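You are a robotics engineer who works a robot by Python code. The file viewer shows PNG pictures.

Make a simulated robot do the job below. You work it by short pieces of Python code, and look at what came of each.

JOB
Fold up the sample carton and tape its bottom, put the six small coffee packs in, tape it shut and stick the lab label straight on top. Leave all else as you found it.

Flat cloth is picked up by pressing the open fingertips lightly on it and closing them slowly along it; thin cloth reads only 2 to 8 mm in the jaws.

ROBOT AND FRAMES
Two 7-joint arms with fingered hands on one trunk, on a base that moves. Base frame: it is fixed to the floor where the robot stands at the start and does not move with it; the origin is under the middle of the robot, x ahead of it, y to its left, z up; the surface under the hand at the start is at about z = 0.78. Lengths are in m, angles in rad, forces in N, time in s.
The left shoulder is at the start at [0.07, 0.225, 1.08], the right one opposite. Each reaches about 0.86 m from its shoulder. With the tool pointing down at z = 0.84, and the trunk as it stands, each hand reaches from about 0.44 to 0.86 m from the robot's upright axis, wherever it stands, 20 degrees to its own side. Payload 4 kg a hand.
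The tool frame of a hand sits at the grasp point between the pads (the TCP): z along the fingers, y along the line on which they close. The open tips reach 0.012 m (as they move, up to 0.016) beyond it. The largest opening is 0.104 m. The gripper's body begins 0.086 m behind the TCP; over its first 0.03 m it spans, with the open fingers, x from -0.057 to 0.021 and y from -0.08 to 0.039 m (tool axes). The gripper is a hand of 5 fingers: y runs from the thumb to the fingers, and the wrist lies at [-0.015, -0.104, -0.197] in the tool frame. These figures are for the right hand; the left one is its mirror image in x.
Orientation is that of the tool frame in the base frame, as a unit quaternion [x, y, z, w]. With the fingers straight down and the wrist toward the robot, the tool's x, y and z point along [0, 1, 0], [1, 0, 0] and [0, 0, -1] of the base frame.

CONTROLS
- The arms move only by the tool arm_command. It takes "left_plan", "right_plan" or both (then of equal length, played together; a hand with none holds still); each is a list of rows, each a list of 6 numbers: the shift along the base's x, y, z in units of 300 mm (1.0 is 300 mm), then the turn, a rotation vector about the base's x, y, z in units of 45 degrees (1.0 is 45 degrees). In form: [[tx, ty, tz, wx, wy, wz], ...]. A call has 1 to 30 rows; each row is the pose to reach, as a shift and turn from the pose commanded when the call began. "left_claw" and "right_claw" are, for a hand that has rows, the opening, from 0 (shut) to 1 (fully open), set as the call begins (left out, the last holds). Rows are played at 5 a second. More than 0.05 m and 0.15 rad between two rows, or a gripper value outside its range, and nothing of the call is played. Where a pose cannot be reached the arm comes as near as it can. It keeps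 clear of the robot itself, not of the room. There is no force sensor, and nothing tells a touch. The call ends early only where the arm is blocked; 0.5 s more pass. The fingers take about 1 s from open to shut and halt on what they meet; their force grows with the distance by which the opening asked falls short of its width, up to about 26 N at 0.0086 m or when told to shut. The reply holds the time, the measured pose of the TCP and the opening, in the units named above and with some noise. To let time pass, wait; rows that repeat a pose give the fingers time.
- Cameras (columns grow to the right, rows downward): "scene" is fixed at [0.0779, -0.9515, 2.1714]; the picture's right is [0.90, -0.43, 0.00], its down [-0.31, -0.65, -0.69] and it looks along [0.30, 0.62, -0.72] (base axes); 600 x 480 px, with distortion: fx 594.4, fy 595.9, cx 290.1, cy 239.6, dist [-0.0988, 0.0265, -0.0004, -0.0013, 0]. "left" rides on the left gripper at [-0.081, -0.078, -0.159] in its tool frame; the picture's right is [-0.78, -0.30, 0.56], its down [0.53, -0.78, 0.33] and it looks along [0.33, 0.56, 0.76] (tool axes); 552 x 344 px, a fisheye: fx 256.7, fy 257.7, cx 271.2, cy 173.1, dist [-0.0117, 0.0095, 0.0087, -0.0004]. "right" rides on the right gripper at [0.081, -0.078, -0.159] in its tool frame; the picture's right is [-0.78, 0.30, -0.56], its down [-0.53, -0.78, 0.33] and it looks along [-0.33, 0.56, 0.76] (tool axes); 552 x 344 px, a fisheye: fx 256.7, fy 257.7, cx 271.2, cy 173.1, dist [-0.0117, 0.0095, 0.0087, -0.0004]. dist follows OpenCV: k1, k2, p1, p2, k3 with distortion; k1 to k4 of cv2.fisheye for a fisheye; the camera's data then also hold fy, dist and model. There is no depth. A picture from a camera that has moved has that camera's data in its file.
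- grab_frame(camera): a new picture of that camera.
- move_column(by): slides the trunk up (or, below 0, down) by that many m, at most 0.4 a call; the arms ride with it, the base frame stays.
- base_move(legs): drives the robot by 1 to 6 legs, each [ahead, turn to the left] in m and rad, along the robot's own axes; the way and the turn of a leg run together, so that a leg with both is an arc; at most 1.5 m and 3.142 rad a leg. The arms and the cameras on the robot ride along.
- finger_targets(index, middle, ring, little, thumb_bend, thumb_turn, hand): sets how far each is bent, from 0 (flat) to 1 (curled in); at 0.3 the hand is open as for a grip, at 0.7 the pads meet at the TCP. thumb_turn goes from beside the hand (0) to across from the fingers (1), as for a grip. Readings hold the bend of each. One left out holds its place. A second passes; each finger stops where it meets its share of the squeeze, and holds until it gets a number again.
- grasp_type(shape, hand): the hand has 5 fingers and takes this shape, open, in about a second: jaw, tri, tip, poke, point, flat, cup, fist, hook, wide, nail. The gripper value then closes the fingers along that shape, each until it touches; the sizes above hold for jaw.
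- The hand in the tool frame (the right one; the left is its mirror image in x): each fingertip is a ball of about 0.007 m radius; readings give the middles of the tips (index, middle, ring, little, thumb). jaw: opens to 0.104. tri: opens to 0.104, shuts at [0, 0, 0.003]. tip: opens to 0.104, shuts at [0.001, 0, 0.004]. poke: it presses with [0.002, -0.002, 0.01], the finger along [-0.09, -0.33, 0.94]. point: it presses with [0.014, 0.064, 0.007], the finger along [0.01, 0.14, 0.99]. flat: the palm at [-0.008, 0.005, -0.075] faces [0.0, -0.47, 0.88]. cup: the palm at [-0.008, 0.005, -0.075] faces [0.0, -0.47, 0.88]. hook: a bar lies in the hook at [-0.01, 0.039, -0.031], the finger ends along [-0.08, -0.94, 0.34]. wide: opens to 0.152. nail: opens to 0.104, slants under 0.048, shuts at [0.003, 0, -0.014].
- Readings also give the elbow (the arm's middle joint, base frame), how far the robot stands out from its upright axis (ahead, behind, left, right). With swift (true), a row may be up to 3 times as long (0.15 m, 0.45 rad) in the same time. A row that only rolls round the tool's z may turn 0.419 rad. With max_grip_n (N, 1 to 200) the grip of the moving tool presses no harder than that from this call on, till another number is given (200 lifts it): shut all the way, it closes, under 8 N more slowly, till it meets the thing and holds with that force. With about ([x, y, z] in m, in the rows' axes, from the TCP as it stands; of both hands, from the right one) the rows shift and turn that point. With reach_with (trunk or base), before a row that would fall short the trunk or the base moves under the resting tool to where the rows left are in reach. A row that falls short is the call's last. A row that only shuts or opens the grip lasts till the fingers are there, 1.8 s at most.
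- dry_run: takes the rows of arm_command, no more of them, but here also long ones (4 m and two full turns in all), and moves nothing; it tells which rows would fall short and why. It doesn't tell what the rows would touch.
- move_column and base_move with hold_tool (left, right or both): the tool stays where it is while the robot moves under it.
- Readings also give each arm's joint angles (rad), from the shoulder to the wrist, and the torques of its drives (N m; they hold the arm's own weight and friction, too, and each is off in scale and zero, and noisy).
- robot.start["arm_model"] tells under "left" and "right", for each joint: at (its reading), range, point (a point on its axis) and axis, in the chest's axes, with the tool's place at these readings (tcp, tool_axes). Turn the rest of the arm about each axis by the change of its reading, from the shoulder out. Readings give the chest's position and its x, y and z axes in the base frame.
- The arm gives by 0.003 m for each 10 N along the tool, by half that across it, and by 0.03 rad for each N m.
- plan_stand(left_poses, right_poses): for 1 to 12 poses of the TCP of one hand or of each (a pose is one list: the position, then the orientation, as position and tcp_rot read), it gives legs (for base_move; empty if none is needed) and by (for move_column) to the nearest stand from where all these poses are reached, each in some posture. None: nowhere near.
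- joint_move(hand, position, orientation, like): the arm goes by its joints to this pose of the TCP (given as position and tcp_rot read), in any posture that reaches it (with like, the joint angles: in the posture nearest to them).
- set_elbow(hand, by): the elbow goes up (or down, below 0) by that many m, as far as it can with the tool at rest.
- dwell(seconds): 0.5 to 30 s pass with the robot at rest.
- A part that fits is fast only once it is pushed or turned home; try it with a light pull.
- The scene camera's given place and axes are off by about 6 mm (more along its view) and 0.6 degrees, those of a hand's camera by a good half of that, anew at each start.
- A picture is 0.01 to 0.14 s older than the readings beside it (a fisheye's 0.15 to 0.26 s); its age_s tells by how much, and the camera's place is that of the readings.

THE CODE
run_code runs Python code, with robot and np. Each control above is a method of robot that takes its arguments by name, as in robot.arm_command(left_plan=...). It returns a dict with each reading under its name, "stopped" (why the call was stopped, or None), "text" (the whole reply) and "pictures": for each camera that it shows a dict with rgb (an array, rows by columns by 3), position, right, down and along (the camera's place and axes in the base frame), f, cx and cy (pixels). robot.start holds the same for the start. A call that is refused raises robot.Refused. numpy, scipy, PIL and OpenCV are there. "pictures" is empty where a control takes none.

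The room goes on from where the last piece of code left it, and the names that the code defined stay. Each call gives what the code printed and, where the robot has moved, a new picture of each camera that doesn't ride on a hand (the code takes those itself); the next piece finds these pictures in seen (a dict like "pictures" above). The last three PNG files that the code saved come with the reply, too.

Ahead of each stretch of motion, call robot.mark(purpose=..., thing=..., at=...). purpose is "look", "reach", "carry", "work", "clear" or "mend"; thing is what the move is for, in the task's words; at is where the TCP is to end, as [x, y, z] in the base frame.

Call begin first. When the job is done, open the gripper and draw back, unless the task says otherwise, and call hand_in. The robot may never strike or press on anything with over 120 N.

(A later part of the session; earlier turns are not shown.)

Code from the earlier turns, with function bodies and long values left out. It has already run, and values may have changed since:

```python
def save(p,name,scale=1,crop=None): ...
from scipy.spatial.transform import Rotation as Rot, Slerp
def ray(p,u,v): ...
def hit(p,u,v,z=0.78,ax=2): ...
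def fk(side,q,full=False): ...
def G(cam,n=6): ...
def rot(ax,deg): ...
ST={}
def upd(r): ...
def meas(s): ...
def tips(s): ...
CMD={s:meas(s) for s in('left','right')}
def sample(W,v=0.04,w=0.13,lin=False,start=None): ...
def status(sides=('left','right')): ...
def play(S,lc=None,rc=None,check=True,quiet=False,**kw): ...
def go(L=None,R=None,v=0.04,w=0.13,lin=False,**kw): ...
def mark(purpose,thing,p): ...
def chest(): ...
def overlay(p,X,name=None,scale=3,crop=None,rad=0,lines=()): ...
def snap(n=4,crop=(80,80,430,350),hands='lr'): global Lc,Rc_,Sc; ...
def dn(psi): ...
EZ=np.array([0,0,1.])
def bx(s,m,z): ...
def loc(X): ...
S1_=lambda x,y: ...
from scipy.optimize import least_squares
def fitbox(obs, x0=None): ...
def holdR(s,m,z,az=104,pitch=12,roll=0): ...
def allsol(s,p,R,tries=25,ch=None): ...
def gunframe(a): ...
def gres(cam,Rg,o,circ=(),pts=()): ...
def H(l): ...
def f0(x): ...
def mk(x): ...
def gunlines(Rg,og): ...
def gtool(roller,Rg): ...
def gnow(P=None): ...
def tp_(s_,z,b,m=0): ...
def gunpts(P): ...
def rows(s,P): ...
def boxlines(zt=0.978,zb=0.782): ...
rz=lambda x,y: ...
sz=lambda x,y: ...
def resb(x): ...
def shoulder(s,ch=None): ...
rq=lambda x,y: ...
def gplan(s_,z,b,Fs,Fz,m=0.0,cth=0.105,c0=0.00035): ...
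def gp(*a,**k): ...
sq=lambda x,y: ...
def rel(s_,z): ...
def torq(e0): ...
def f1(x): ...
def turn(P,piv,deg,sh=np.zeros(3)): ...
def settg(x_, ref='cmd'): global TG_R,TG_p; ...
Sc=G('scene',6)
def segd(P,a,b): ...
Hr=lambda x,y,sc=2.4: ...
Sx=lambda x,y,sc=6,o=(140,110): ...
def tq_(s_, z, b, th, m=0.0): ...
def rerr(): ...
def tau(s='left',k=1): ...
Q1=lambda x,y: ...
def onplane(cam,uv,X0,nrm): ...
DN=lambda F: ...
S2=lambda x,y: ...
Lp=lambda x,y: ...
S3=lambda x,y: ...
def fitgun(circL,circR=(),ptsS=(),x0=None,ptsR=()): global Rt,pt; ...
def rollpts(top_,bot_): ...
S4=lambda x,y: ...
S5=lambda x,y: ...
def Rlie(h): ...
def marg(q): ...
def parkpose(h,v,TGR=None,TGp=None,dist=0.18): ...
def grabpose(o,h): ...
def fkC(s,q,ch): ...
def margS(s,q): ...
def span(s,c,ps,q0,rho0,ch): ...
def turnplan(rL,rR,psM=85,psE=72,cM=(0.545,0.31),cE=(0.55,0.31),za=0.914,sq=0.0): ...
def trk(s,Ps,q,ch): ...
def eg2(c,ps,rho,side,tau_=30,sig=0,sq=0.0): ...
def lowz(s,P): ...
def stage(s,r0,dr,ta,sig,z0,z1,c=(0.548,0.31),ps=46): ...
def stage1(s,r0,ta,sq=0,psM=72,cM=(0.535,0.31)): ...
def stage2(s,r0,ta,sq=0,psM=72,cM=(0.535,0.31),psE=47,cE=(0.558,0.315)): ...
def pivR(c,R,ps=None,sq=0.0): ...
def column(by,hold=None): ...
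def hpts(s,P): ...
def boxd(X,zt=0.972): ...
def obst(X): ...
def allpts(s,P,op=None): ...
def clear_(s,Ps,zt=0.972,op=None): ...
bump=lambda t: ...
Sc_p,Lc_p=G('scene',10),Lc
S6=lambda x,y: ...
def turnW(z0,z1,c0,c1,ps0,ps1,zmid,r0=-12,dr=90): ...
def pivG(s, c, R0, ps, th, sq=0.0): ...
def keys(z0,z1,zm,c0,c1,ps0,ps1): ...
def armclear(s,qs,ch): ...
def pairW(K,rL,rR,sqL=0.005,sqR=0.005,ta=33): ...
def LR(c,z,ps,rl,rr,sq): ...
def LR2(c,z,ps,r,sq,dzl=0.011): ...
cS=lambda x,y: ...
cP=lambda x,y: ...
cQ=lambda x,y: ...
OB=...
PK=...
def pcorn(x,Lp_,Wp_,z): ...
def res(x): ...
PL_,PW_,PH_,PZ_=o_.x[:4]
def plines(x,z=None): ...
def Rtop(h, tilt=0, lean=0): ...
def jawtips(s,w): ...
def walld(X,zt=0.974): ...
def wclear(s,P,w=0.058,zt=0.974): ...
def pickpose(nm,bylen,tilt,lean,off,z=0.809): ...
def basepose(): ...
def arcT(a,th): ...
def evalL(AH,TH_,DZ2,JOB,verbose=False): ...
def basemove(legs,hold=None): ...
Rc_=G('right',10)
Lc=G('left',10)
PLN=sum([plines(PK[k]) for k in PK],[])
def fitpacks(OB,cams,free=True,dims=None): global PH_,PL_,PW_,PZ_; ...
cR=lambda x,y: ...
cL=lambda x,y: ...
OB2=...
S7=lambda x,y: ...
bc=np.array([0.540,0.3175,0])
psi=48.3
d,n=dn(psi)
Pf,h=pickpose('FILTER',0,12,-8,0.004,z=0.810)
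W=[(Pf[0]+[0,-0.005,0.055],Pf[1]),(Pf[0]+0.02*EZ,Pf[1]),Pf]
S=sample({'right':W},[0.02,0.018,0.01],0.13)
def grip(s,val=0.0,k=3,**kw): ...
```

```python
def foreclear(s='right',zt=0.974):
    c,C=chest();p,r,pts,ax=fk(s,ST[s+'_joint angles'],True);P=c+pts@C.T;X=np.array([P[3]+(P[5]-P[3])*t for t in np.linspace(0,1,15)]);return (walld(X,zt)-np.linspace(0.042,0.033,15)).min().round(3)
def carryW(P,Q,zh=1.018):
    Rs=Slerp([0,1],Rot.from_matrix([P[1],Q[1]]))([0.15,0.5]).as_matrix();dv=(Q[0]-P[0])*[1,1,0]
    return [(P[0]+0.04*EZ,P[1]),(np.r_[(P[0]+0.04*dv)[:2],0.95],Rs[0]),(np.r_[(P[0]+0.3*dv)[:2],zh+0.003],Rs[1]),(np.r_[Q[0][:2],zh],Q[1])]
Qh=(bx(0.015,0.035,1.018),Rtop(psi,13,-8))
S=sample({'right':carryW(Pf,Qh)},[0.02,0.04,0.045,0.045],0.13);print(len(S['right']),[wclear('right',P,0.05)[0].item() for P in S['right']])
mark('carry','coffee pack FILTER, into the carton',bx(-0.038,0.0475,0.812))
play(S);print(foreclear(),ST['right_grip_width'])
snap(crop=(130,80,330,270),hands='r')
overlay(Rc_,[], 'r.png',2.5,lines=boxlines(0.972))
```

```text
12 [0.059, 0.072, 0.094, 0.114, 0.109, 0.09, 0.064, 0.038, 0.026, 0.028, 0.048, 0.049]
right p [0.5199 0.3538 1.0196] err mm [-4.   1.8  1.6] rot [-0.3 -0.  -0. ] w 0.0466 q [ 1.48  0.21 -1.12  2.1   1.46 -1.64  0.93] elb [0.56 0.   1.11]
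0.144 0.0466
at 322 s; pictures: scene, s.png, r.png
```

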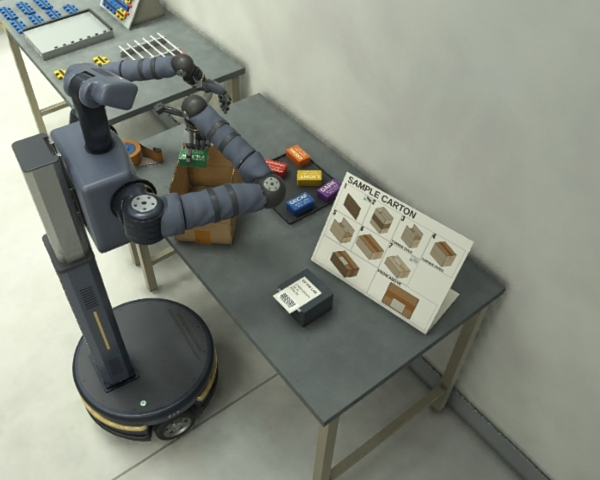

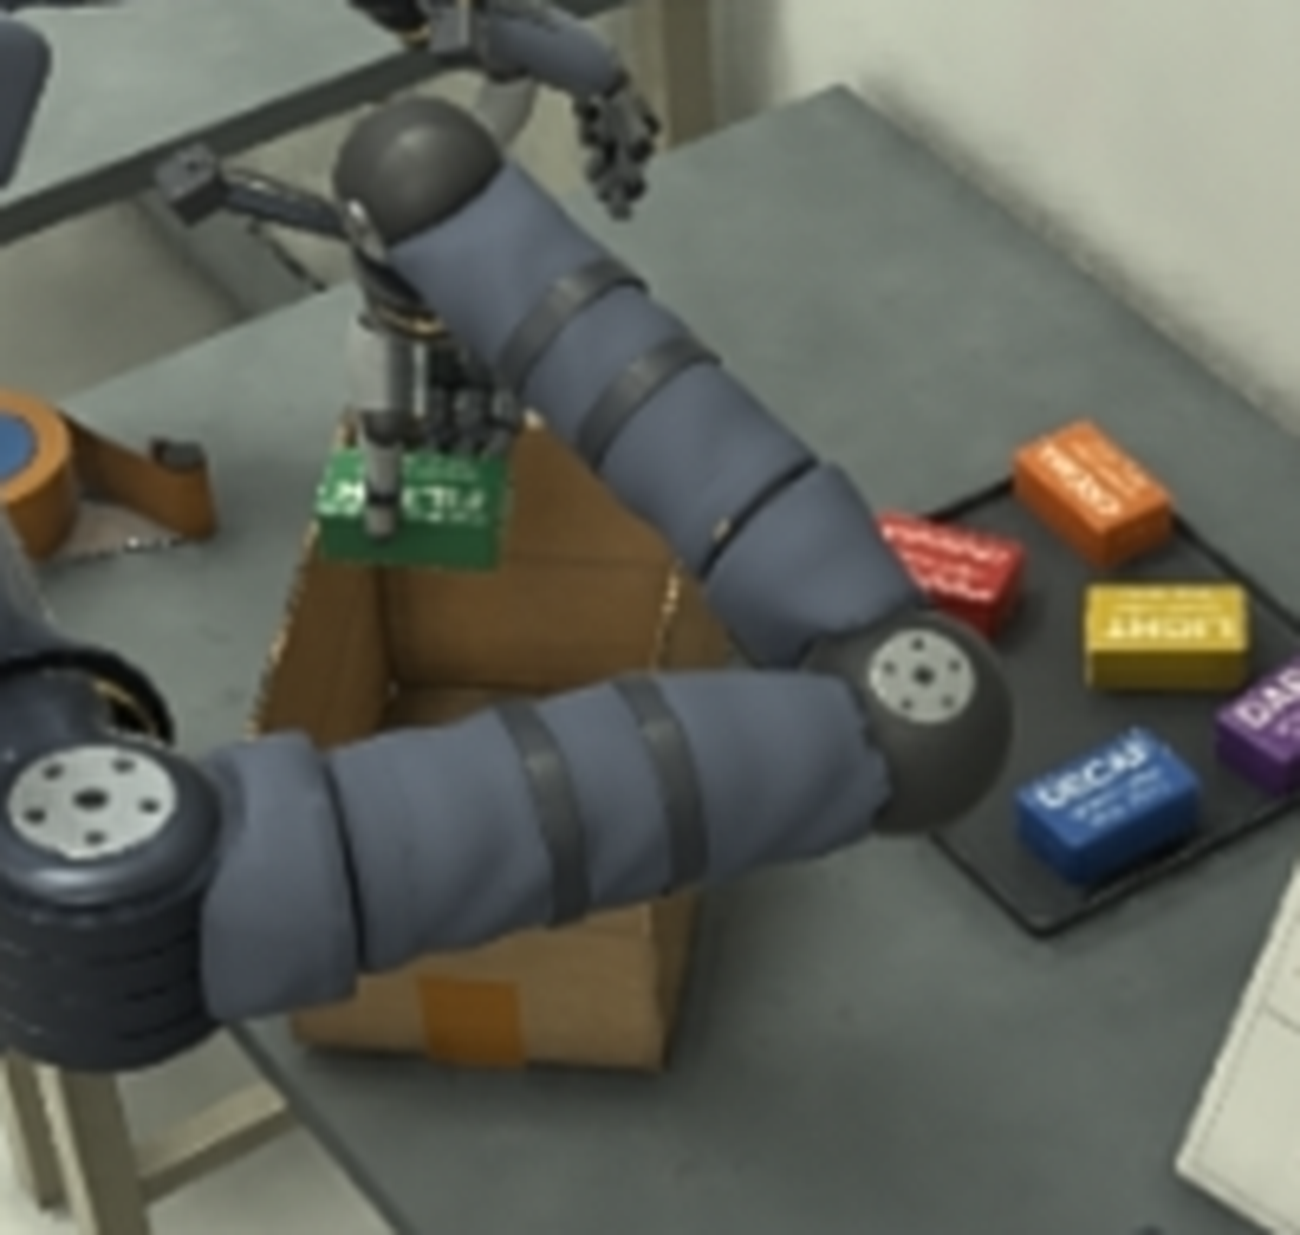

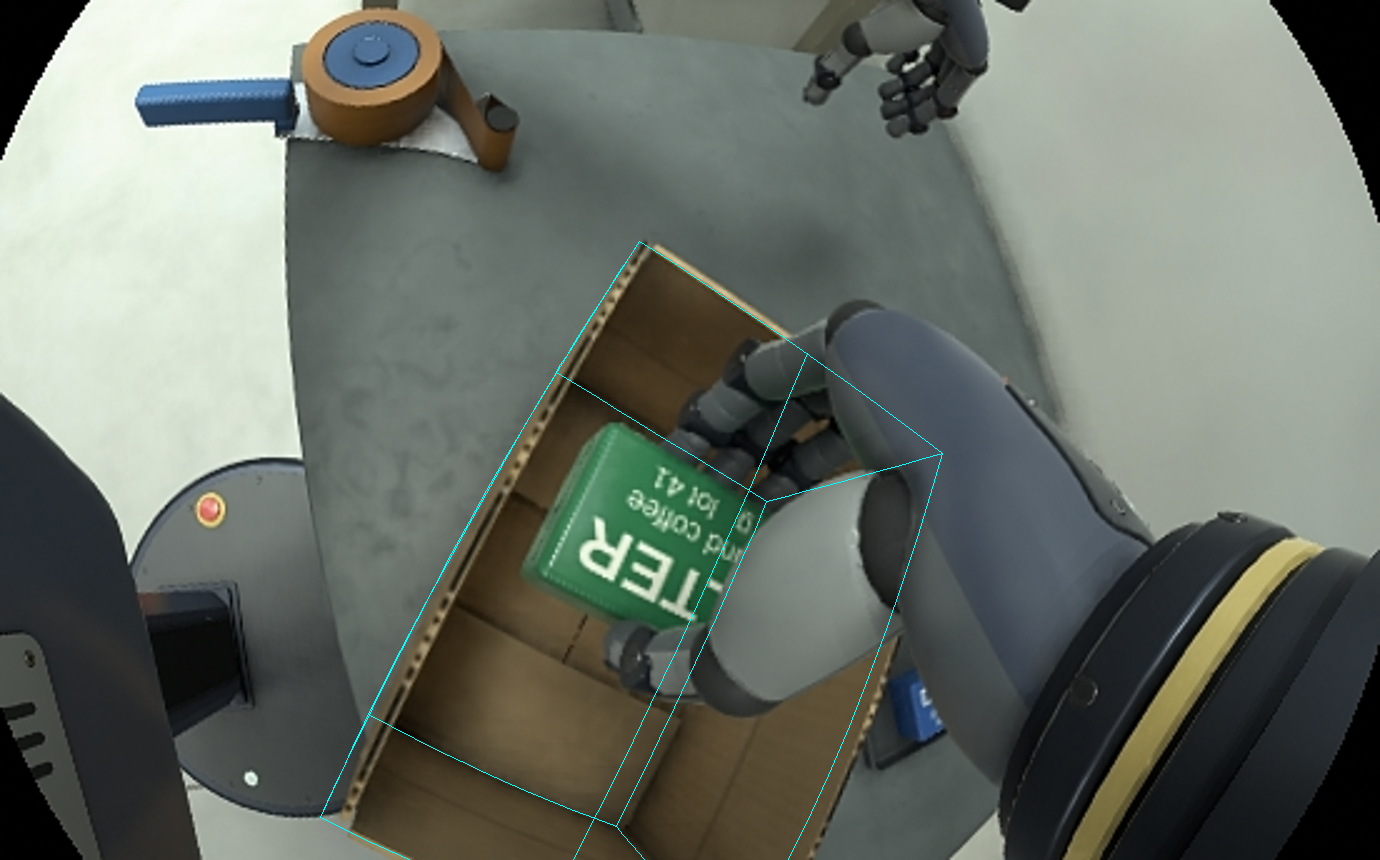

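```python
R25=lambda x,y:Sx(x,y,2.5,(0,0))
print('left flap top',[loc(hit(Rc_,*R25(*p),0.972)).tolist() for p in [(643,250),(500,500),(349,815)]])
print('right flap top',[loc(hit(Rc_,*R25(*p),0.972)).tolist() for p in [(895,655),(812,855)]])
print('far flap top',[loc(hit(Rc_,*R25(*p),0.972)).tolist() for p in [(660,247),(785,335)]])
print('floor right',[loc(hit(Rc_,*R25(*p),0.791)).tolist() for p in [(680,716),(628,815)]],'seam',[loc(hit(Rc_,*R25(*p),0.786)).tolist() for p in [(585,618),(565,662)]])
for z in (0.790,0.80,0.81): print(z,'short edges',[loc(hit(Rc_,*R25(*p),z)).tolist() for p in [(457,605),(680,715),(512,493),(545,510)]])
p_,R_=meas('right');zt=p_[2]+0.008
print('pack corners',[loc(hit(Rc_,*R25(*p),zt)).tolist() for p in [(612,418),(530,572)]],'tcp',loc(p_),[loc(x).tolist() for x in tips('right')])
save(Rc_,'r.png',7,(170,140,330,310))
```

```text
left flap top [[0.1299, 0.0889, 0.972], [0.0056, 0.0866, 0.972], [-0.1268, 0.0834, 0.972]]
right flap top [[0.0271, -0.1033, 0.972], [-0.074, -0.1036, 0.972]]
far flap top [[0.1362, 0.0832, 0.972], [0.1344, 0.0133, 0.972]]
floor right [[-0.04, -0.0956, 0.791], [-0.1201, -0.093, 0.791]] seam [[-0.0071, -0.0054, 0.786], [-0.0397, -0.0066, 0.786]]
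0.79 short edges [[-0.0397, 0.0737, 0.79], [-0.0394, -0.0957, 0.79], [0.0417, 0.0768, 0.79], [0.0431, 0.0523, 0.79]]
0.8 short edges [[-0.0395, 0.0741, 0.8], [-0.0391, -0.0912, 0.8], [0.04, 0.0772, 0.8], [0.0413, 0.0533, 0.8]]
0.81 short edges [[-0.0393, 0.0746, 0.81], [-0.0389, -0.0867, 0.81], [0.0383, 0.0776, 0.81], [0.0395, 0.0543, 0.81]]
pack corners [[0.0353, 0.0713, 1.0276], [-0.0165, 0.0711, 1.0276]] tcp [0.0137 0.0392 1.0196] [[0.041, 0.0466, 1.0107], [0.0426, 0.0298, 1.0076], [0.0419, 0.0141, 1.0093], [0.0437, -0.0042, 1.0191], [-0.0194, 0.0381, 1.0239]]
at 322 s; pictures: r.png
```

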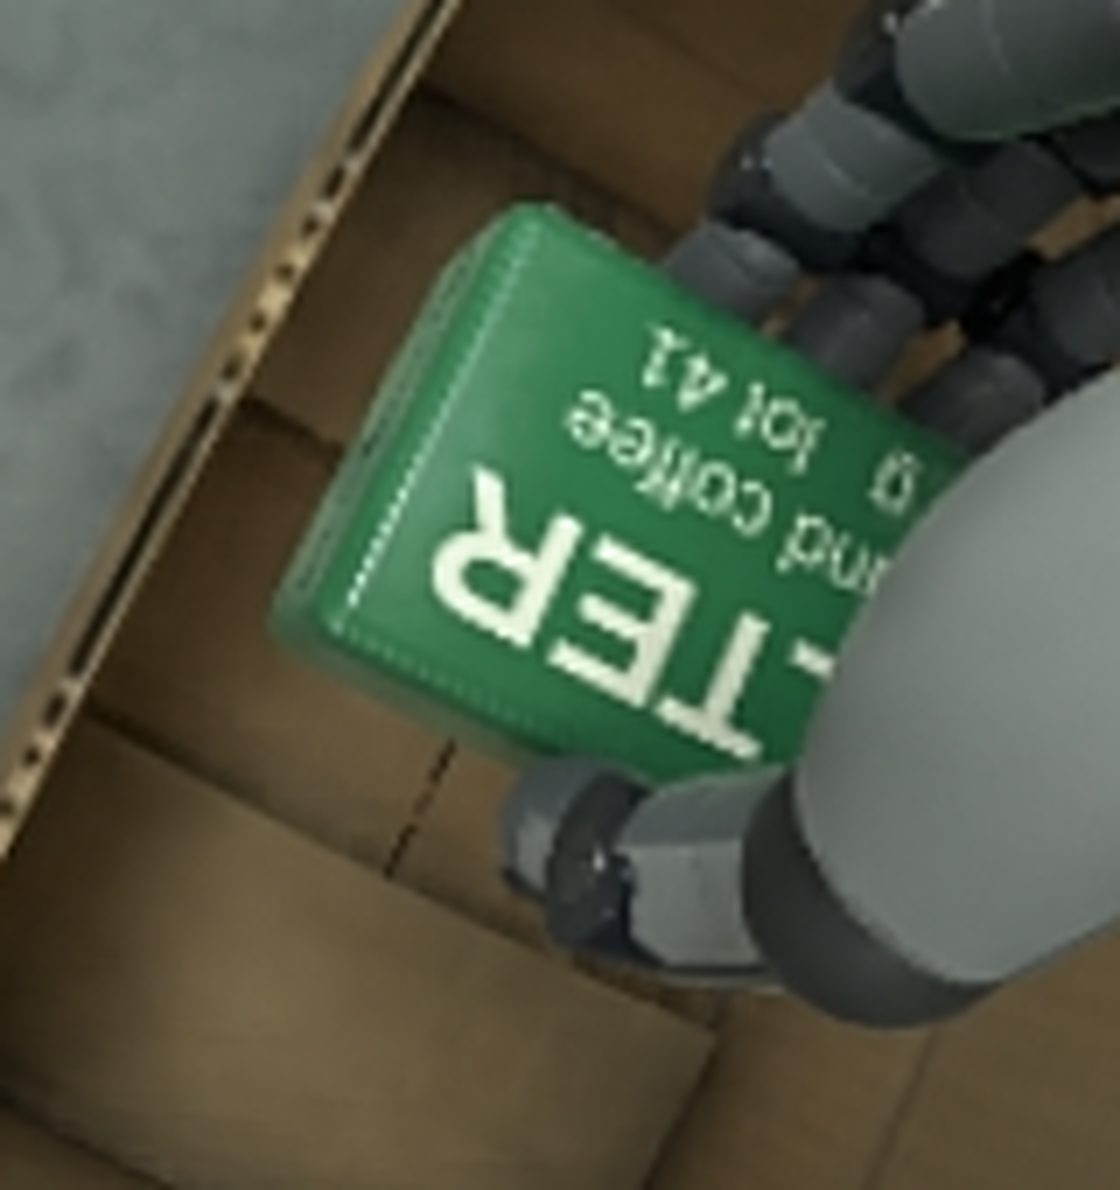

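```python
bc=bc-0.005*n+0.001*d;psi=49.5;d,n=dn(psi);ZF=0.979
def err(s): return meas(s)[0]-CMD[s][0]
e_=err('right');Q=(bx(-0.034,0.051,0.814)-e_,Rtop(psi,13,-8))
W=[(bx(-0.01,0.043,0.93)-e_,Q[1]),(bx(-0.032,0.048,0.85)-e_,Q[1])]
print(wclear('right',Q,0.056,ZF))
go(R=W,v=0.03);print(foreclear(zt=ZF),loc(meas('right')[0]))
snap(crop=(130,100,330,270),hands='r')
overlay(Rc_,[], 'r.png',2.5,lines=boxlines(ZF))
```

```text
(np.float64(0.007), 3)
right p [0.4874 0.322  0.8516] err mm [-3.7  2.   3.2] rot [-0.2  0.1  0.2] w 0.047 q [ 1.16  0.4  -1.43  2.3   1.03 -1.43  0.9 ] elb [ 0.52 -0.05  1.  ]
0.031 [-0.0317  0.048   0.8516]
at 326 s; pictures: scene, s.png, r.png
```

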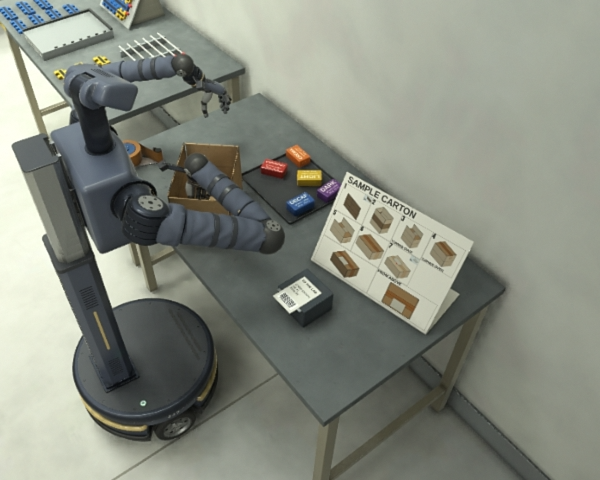

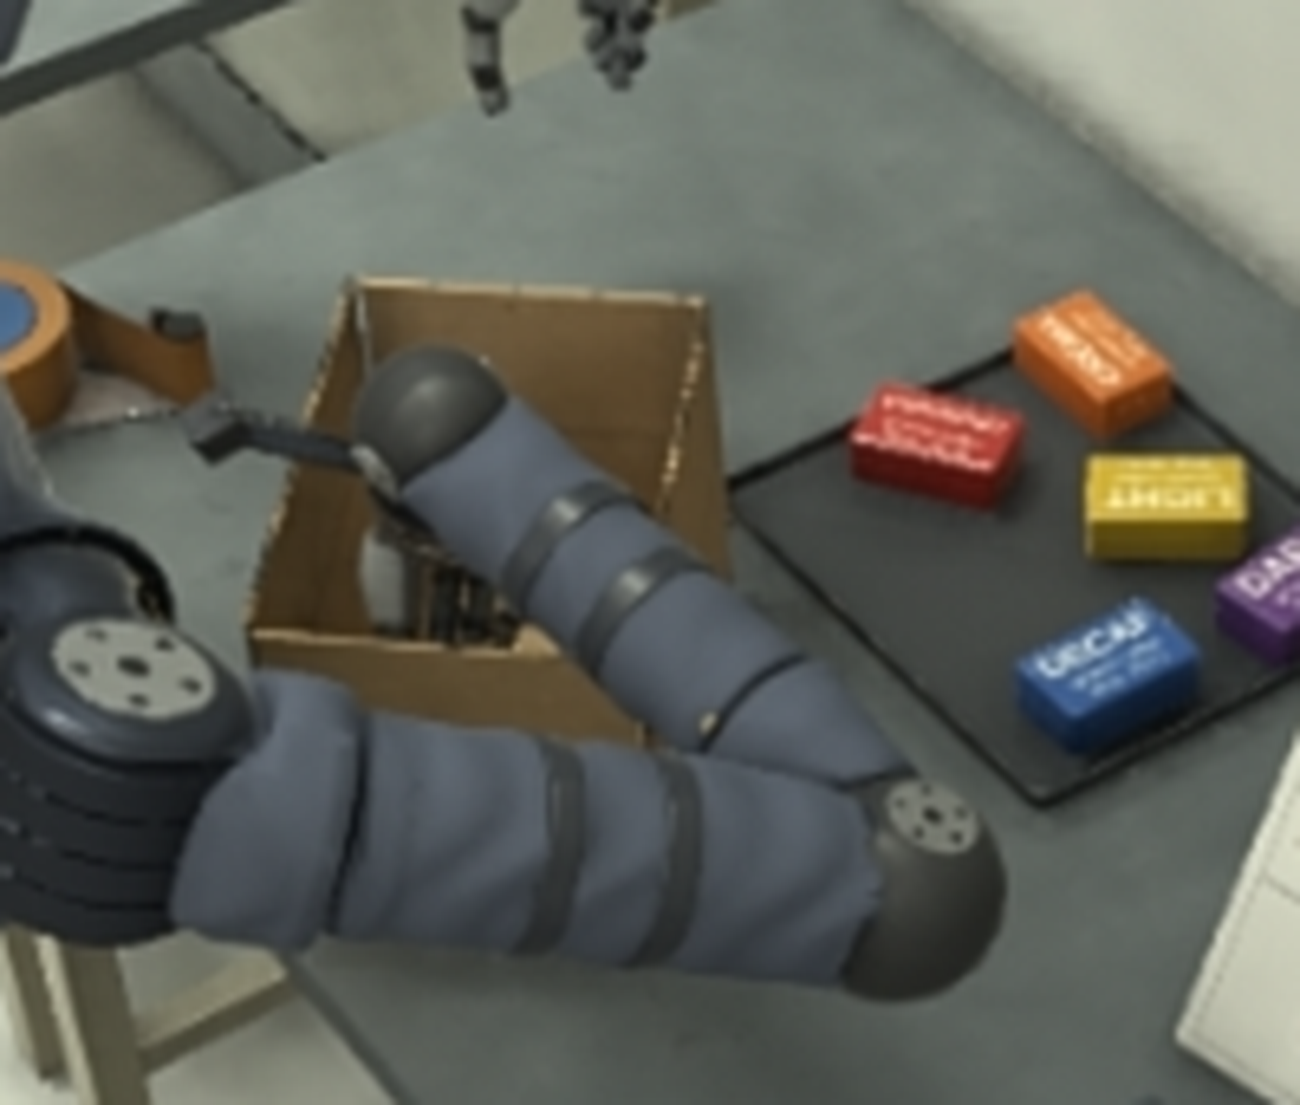

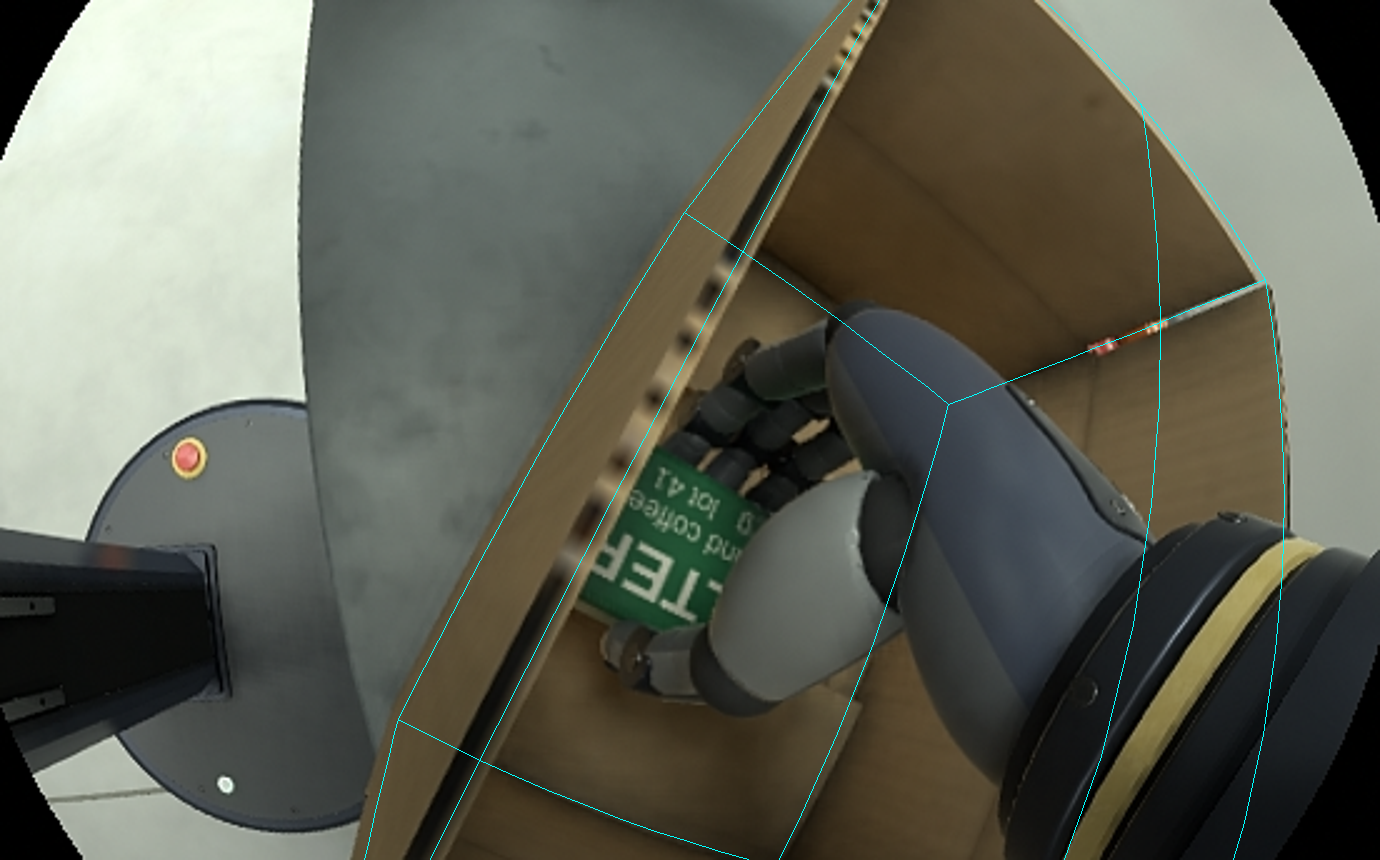

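```python
upd(robot.set_elbow(hand='right',by=0.08));status(['right']);print(foreclear(zt=ZF))
e_=err('right');Q=(bx(-0.034,0.0505,0.8135)-e_,Rtop(psi,13,-8))
go(R=[(Q[0]+0.012*EZ-0.001*n,Q[1]),Q],v=[0.014,0.006]);print(foreclear(zt=ZF),loc(meas('right')[0]))
mark('clear','coffee pack FILTER',bx(0,0.03,1.01))
grip('right',0.58,k=1)
snap(crop=(130,100,330,270),hands='r')
```

```text
right p [0.4878 0.3224 0.8515] err mm [-3.3  2.4  3.1] rot [-0.2  0.1  0.2] w 0.047 q [ 1.43  0.4  -1.66  2.3   1.1  -1.21  1.03] elb [ 0.54 -0.05  1.07]
0.05
right p [0.4847 0.3204 0.8136] err mm [-2.5  1.   3.2] rot [-0.1  0.   0.2] w 0.0471 q [ 1.35  0.41 -1.74  2.28  0.97 -1.17  1.04] elb [ 0.53 -0.06  1.05]
0.014 [-0.0346  0.0489  0.8136]
right w 0.0601 [0.47, 0.47, 0.47, 0.47, 0.47, 1.0] None
at 331 s; pictures: scene, r.png, s.png
```

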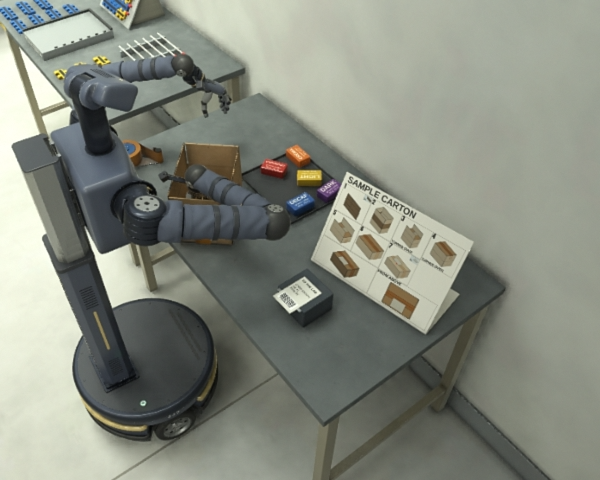

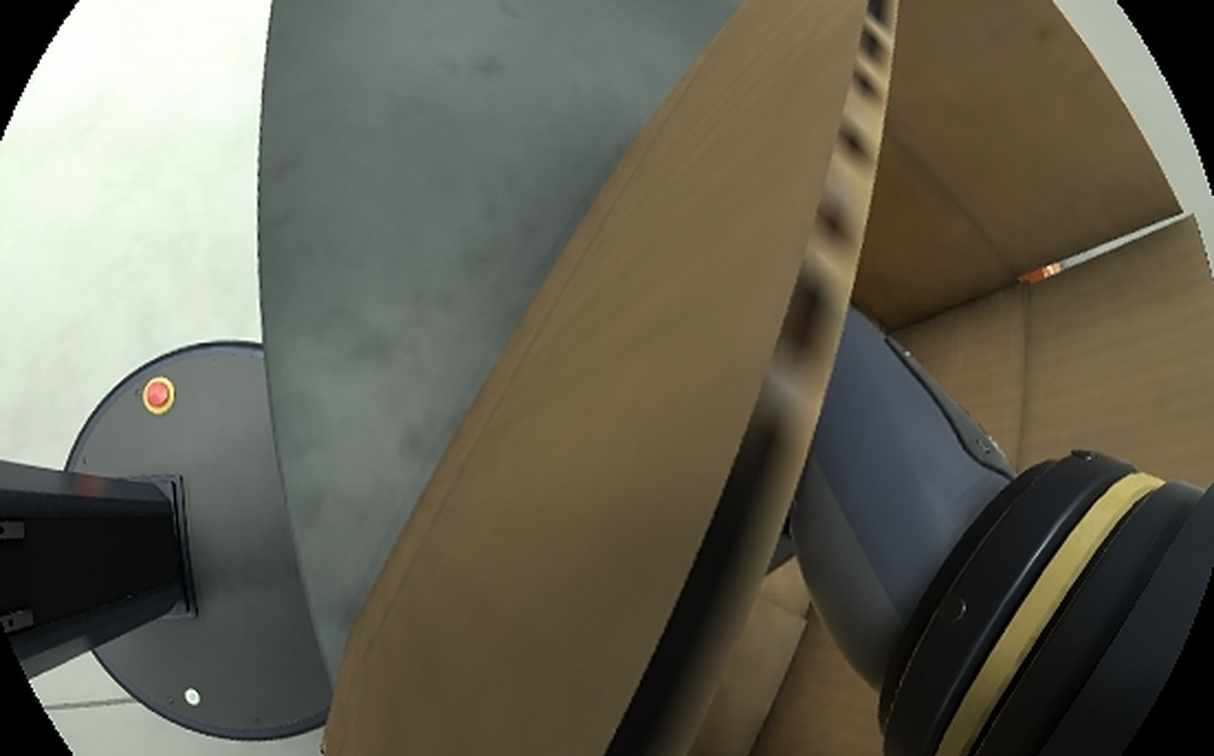

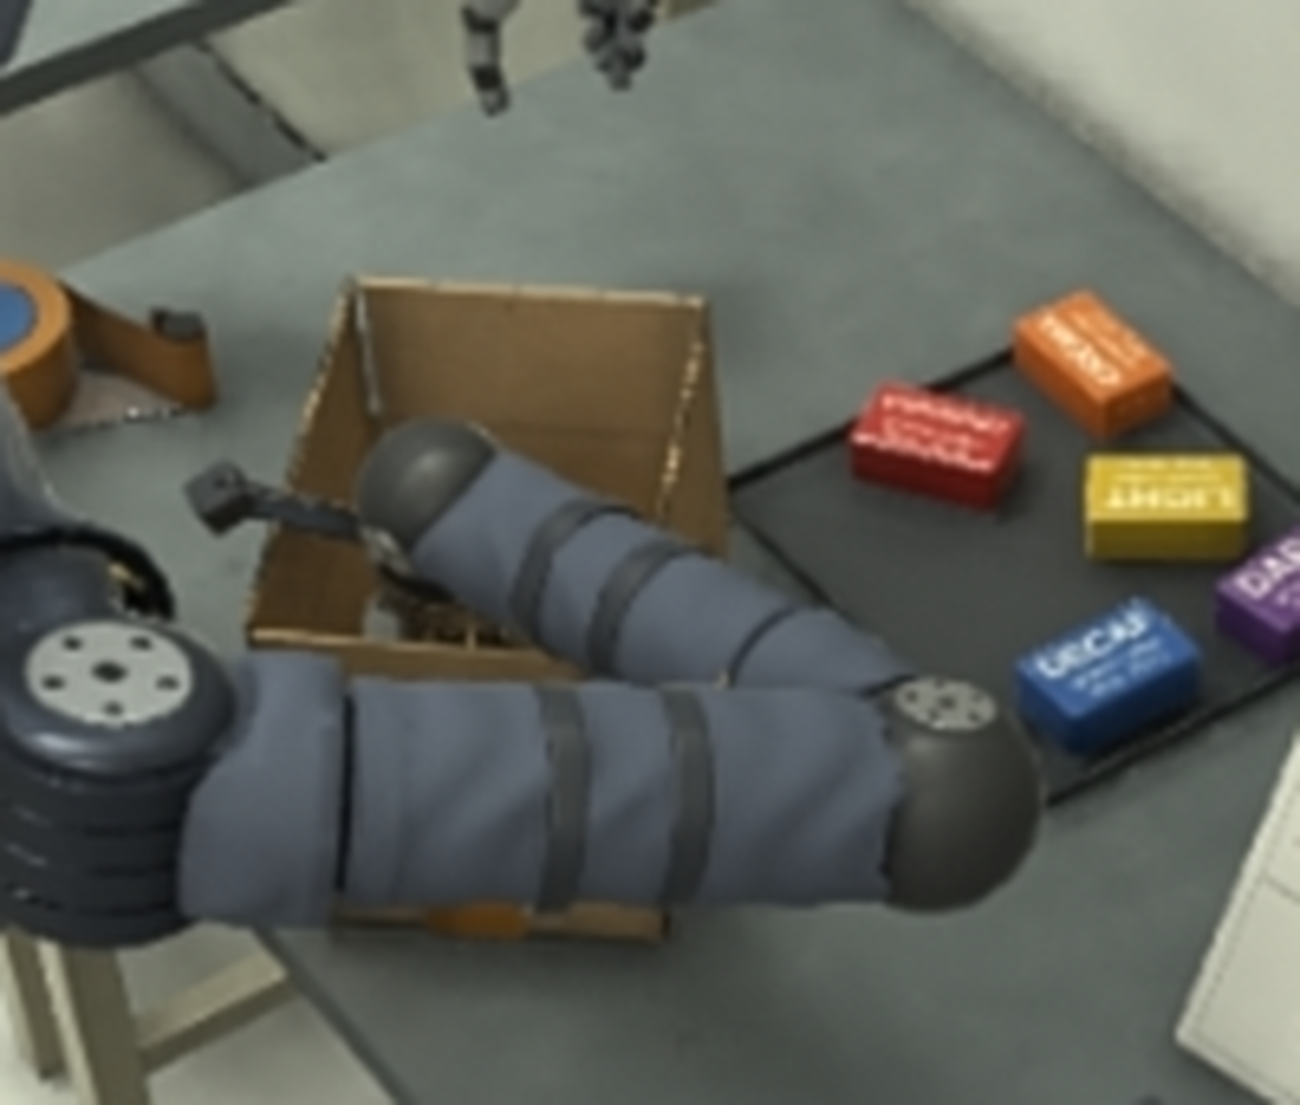

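```python
def exitW(s,P,zh=1.012,sx=0.02,mx=0.01):
    p,R=CMD[s];l=loc(p);top_=bx(sx,mx,zh);dv=(P[0]-top_)*[1,1,0];Rs=Slerp([0,1],Rot.from_matrix([R,P[1]]))([0.1,0.65]).as_matrix()
    return [(p+0.04*EZ,R),(bx(l[0]*0.5+sx*0.5,l[1]*0.6+mx*0.4,0.94),R),(top_,Rs[0]),(np.r_[(top_+0.65*dv)[:2],zh+0.004],Rs[1]),(np.r_[(top_+0.95*dv)[:2],0.94],P[1]),(P[0]+0.06*EZ,P[1])]
def fetch(s,nm,bl,ti,le,off,z=0.8085,op=0.70,**kw):
    P,h=pickpose(nm,bl,ti,le,off,z)
    S=sample({s:exitW(s,P,**kw)},[0.02,0.04,0.04,0.047,0.045,0.035],0.14);cl=[wclear(s,X,0.06,ZF)[0].item() for X in S[s]];print(len(cl),min(cl),cl)
    assert min(cl)>0.002
    mark('reach','coffee pack '+nm,P[0]);play(S,quiet=True)
    e_=err(s);P=(P[0]-e_,P[1])
    go(**{s[0].upper():[(P[0]+0.022*EZ,P[1]),P]},v=[0.016,0.01],**{s[0]+'c':op},quiet=True)
    return P
Pf=fetch('right','DECAF',0,10,0,0.02)
grip('right',0.0,k=1,max_grip_n=10);status(['right']);print(tips('right').round(4))
snap(crop=(130,100,380,290),hands='r')
```

```text
18 0.016 [0.017, 0.025, 0.027, 0.032, 0.039, 0.046, 0.055, 0.054, 0.035, 0.016, 0.019, 0.049, 0.079, 0.098, 0.112, 0.122, 0.129, 0.132]
right w 0.0471 [0.52, 0.53, 0.53, 0.57, 0.53, 1.0] None
right p [0.7832 0.1581 0.8103] err mm [-4.7  0.1  3.2] rot [ 0.2 -0.2 -0. ] w 0.0471 q [ 1.25  0.42 -1.31  1.11  1.67 -1.31 -1.09] elb [ 0.53 -0.06  1.03]
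[[0.7773 0.1872 0.8006]
 [0.7941 0.1877 0.8013]
 [0.8106 0.1866 0.804 ]
 [0.8261 0.1862 0.8178]
 [0.7829 0.125  0.8131]]
at 339 s; pictures: scene, r.png, s.png
```

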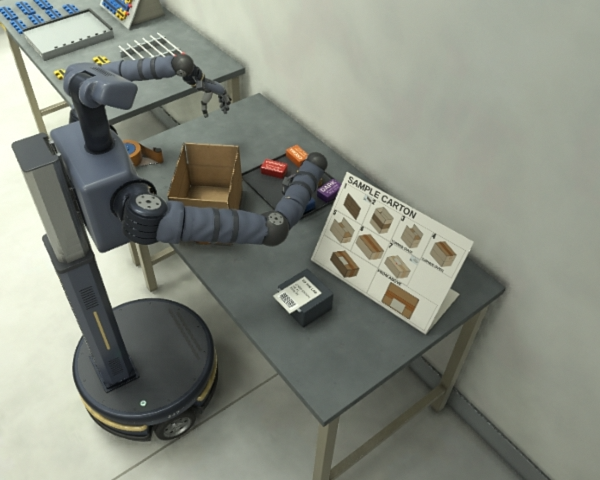

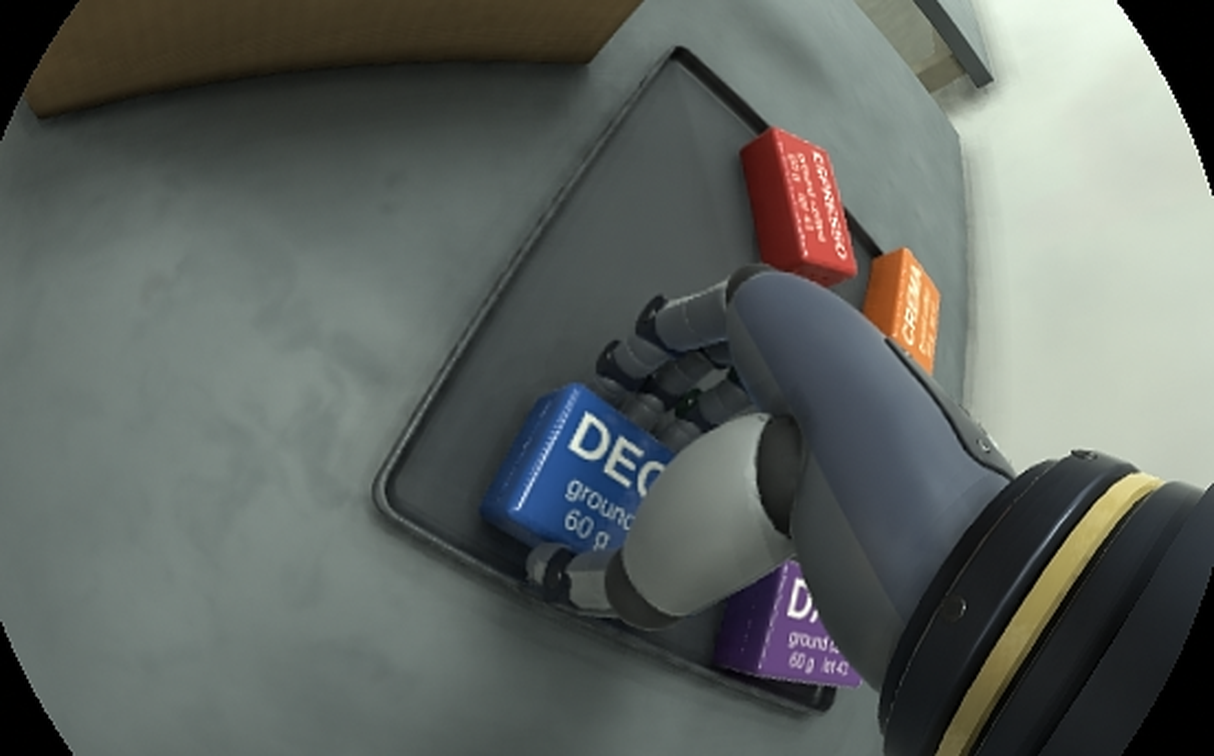

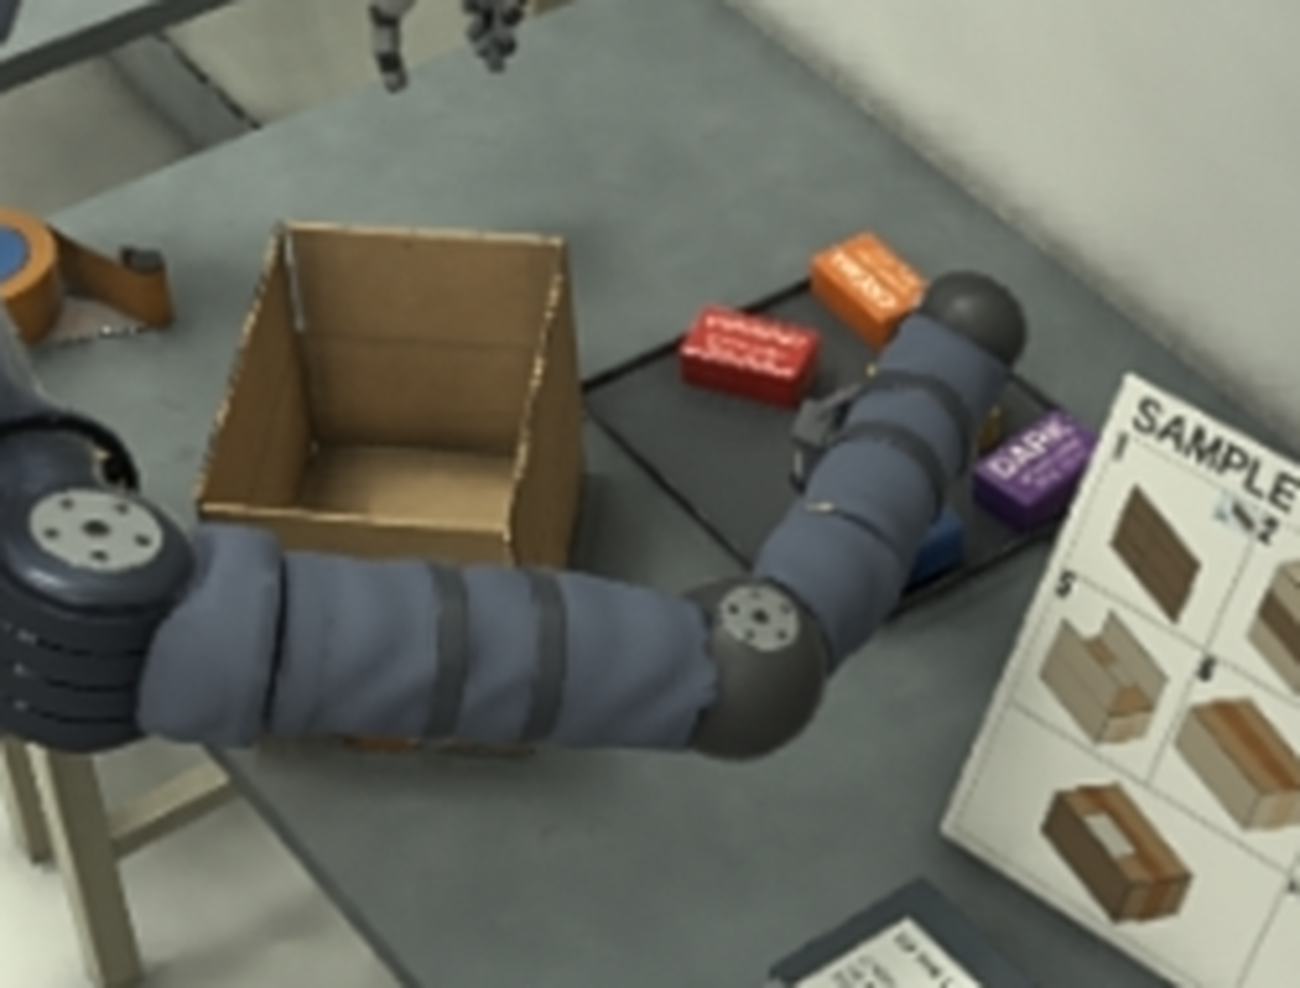

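```python
def bring(s,nm,P,Qin,zh=1.024,sx=0.01):
    e_=err(s);l=loc(Qin[0]);Qh=(bx(sx,l[1],zh)-e_,Qin[1]);W=carryW(P,Qh,zh-e_[2])
    W[-1]=((W[-1][0]*0.85+W[-2][0]*0.15),W[-1][1]);W+=[(bx(sx*0.6+l[0]*0.4,l[1],0.96)-e_,Qin[1]),(Qin[0]-e_,Qin[1])]
    S=sample({s:W},[0.02,0.04,0.045,0.04,0.03,0.03],0.14);cl=[wclear(s,(X[0]+e_,X[1]),0.055,ZF)[0].item() for X in S[s]];print(len(cl),min(cl))
    return S,e_
def packclear(S,s,off,ly=0.0,L_=None,W_=None):
    out=[]
    for p,R in S[s]:
        y=R[:,1]*[1,1,0];y/=np.linalg.norm(y);x=np.cross(EZ,y);c=p+err(s)-off*x+ly*y
        X=np.array([c+i*x*(L_ or PL_)/2+j*y*(W_ or PW_)/2+k*EZ for i in np.linspace(-1,1,7) for j in np.linspace(-1,1,5) for k in(-0.022,0.008)]);out.append(walld(X,ZF).min().round(3).item())
    return out
S,e_=bring('right','DECAF',Pf,(bx(-0.034,-0.016,0.868),Rtop(psi,12,0)));pc=packclear(S,'right',0.0194);print(pc)
assert min(pc)>0.004
mark('carry','coffee pack DECAF, into the carton',bx(-0.035,-0.024,0.812))
play(S);print(foreclear(zt=ZF),loc(meas('right')[0]),ST['right_grip_width'])
snap(crop=(130,100,330,270),hands='r')
def pk_lines(s_,m_,zt,h=0): 
    X=bx(s_,m_,0);return plines([X[0],X[1],psi+90+h],zt)
overlay(Rc_,[], 'r.png',4,(100,60,420,344),lines=boxlines(ZF)+pk_lines(-0.038,0.0425,0.821))
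```

```text
18 0.014
[0.157, 0.157, 0.156, 0.153, 0.147, 0.128, 0.098, 0.068, 0.034, 0.023, 0.023, 0.021, 0.002, 0.008, 0.013, 0.016, 0.015, 0.011]
Traceback (most recent call last):
  File "code211", line 13, in <module>
    assert min(pc)>0.004
           ^^^^^^^^^^^^^
AssertionError
at 339 s; pictures: none, as the robot has not moved
```

```python
def bring(s,nm,P,Qin,zh=1.024,sx=0.01,mx=0.008):
    e_=err(s);l=loc(Qin[0]);m2=l[1]*0.5+mx*0.5;Qh=(bx(sx,m2,zh)-e_,Qin[1]);W=carryW(P,Qh,zh-e_[2])
    W[-1]=(W[-1][0]-0.004*EZ,W[-1][1]);W+=[(bx(sx*0.6+l[0]*0.4,m2*0.5+l[1]*0.5,0.96)-e_,Qin[1]),(Qin[0]-e_,Qin[1])]
    S=sample({s:W},[0.02,0.04,0.045,0.045,0.03,0.03],0.14);cl=[wclear(s,(X[0]+e_,X[1]),0.055,ZF)[0].item() for X in S[s]];print(len(cl),min(cl))
    return S,e_
S,e_=bring('right','DECAF',Pf,(bx(-0.034,-0.016,0.868),Rtop(psi,12,0)));pc=packclear(S,'right',0.0194);print(pc)
assert min(pc)>0.006
mark('carry','coffee pack DECAF, into the carton',bx(-0.035,-0.024,0.812))
play(S);print(foreclear(zt=ZF),loc(meas('right')[0]),ST['right_grip_width'])
snap(crop=(130,100,330,270),hands='r')
def pk_lines(s_,m_,zt,h=0): 
    X=bx(s_,m_,0);return plines([X[0],X[1],psi+90+h],zt)
l=loc(meas('right')[0])
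overlay(Rc_,[], 'r.png',4,(100,60,420,344),lines=boxlines(ZF)+pk_lines(-0.038,0.0425,0.821)+pk_lines(l[0]-0.002,l[1]-0.0194,l[2]+0.0087))
```

```text
20 0.014
[0.157, 0.157, 0.157, 0.154, 0.15, 0.141, 0.118, 0.09, 0.06, 0.026, 0.022, 0.021, 0.025, 0.028, 0.021, 0.017, 0.015, 0.014, 0.012, 0.011]
right p [0.535  0.279  0.8649] err mm [-4.2  0.5  0.1] rot [-0.1  0.   0.2] w 0.047 q [ 1.44  0.51 -1.62  2.28  1.08 -1.27  0.87] elb [ 0.52 -0.09  1.09]
0.066 [-0.0334 -0.0161  0.8649] 0.047
at 344 s; pictures: scene, s.png, r.png
```

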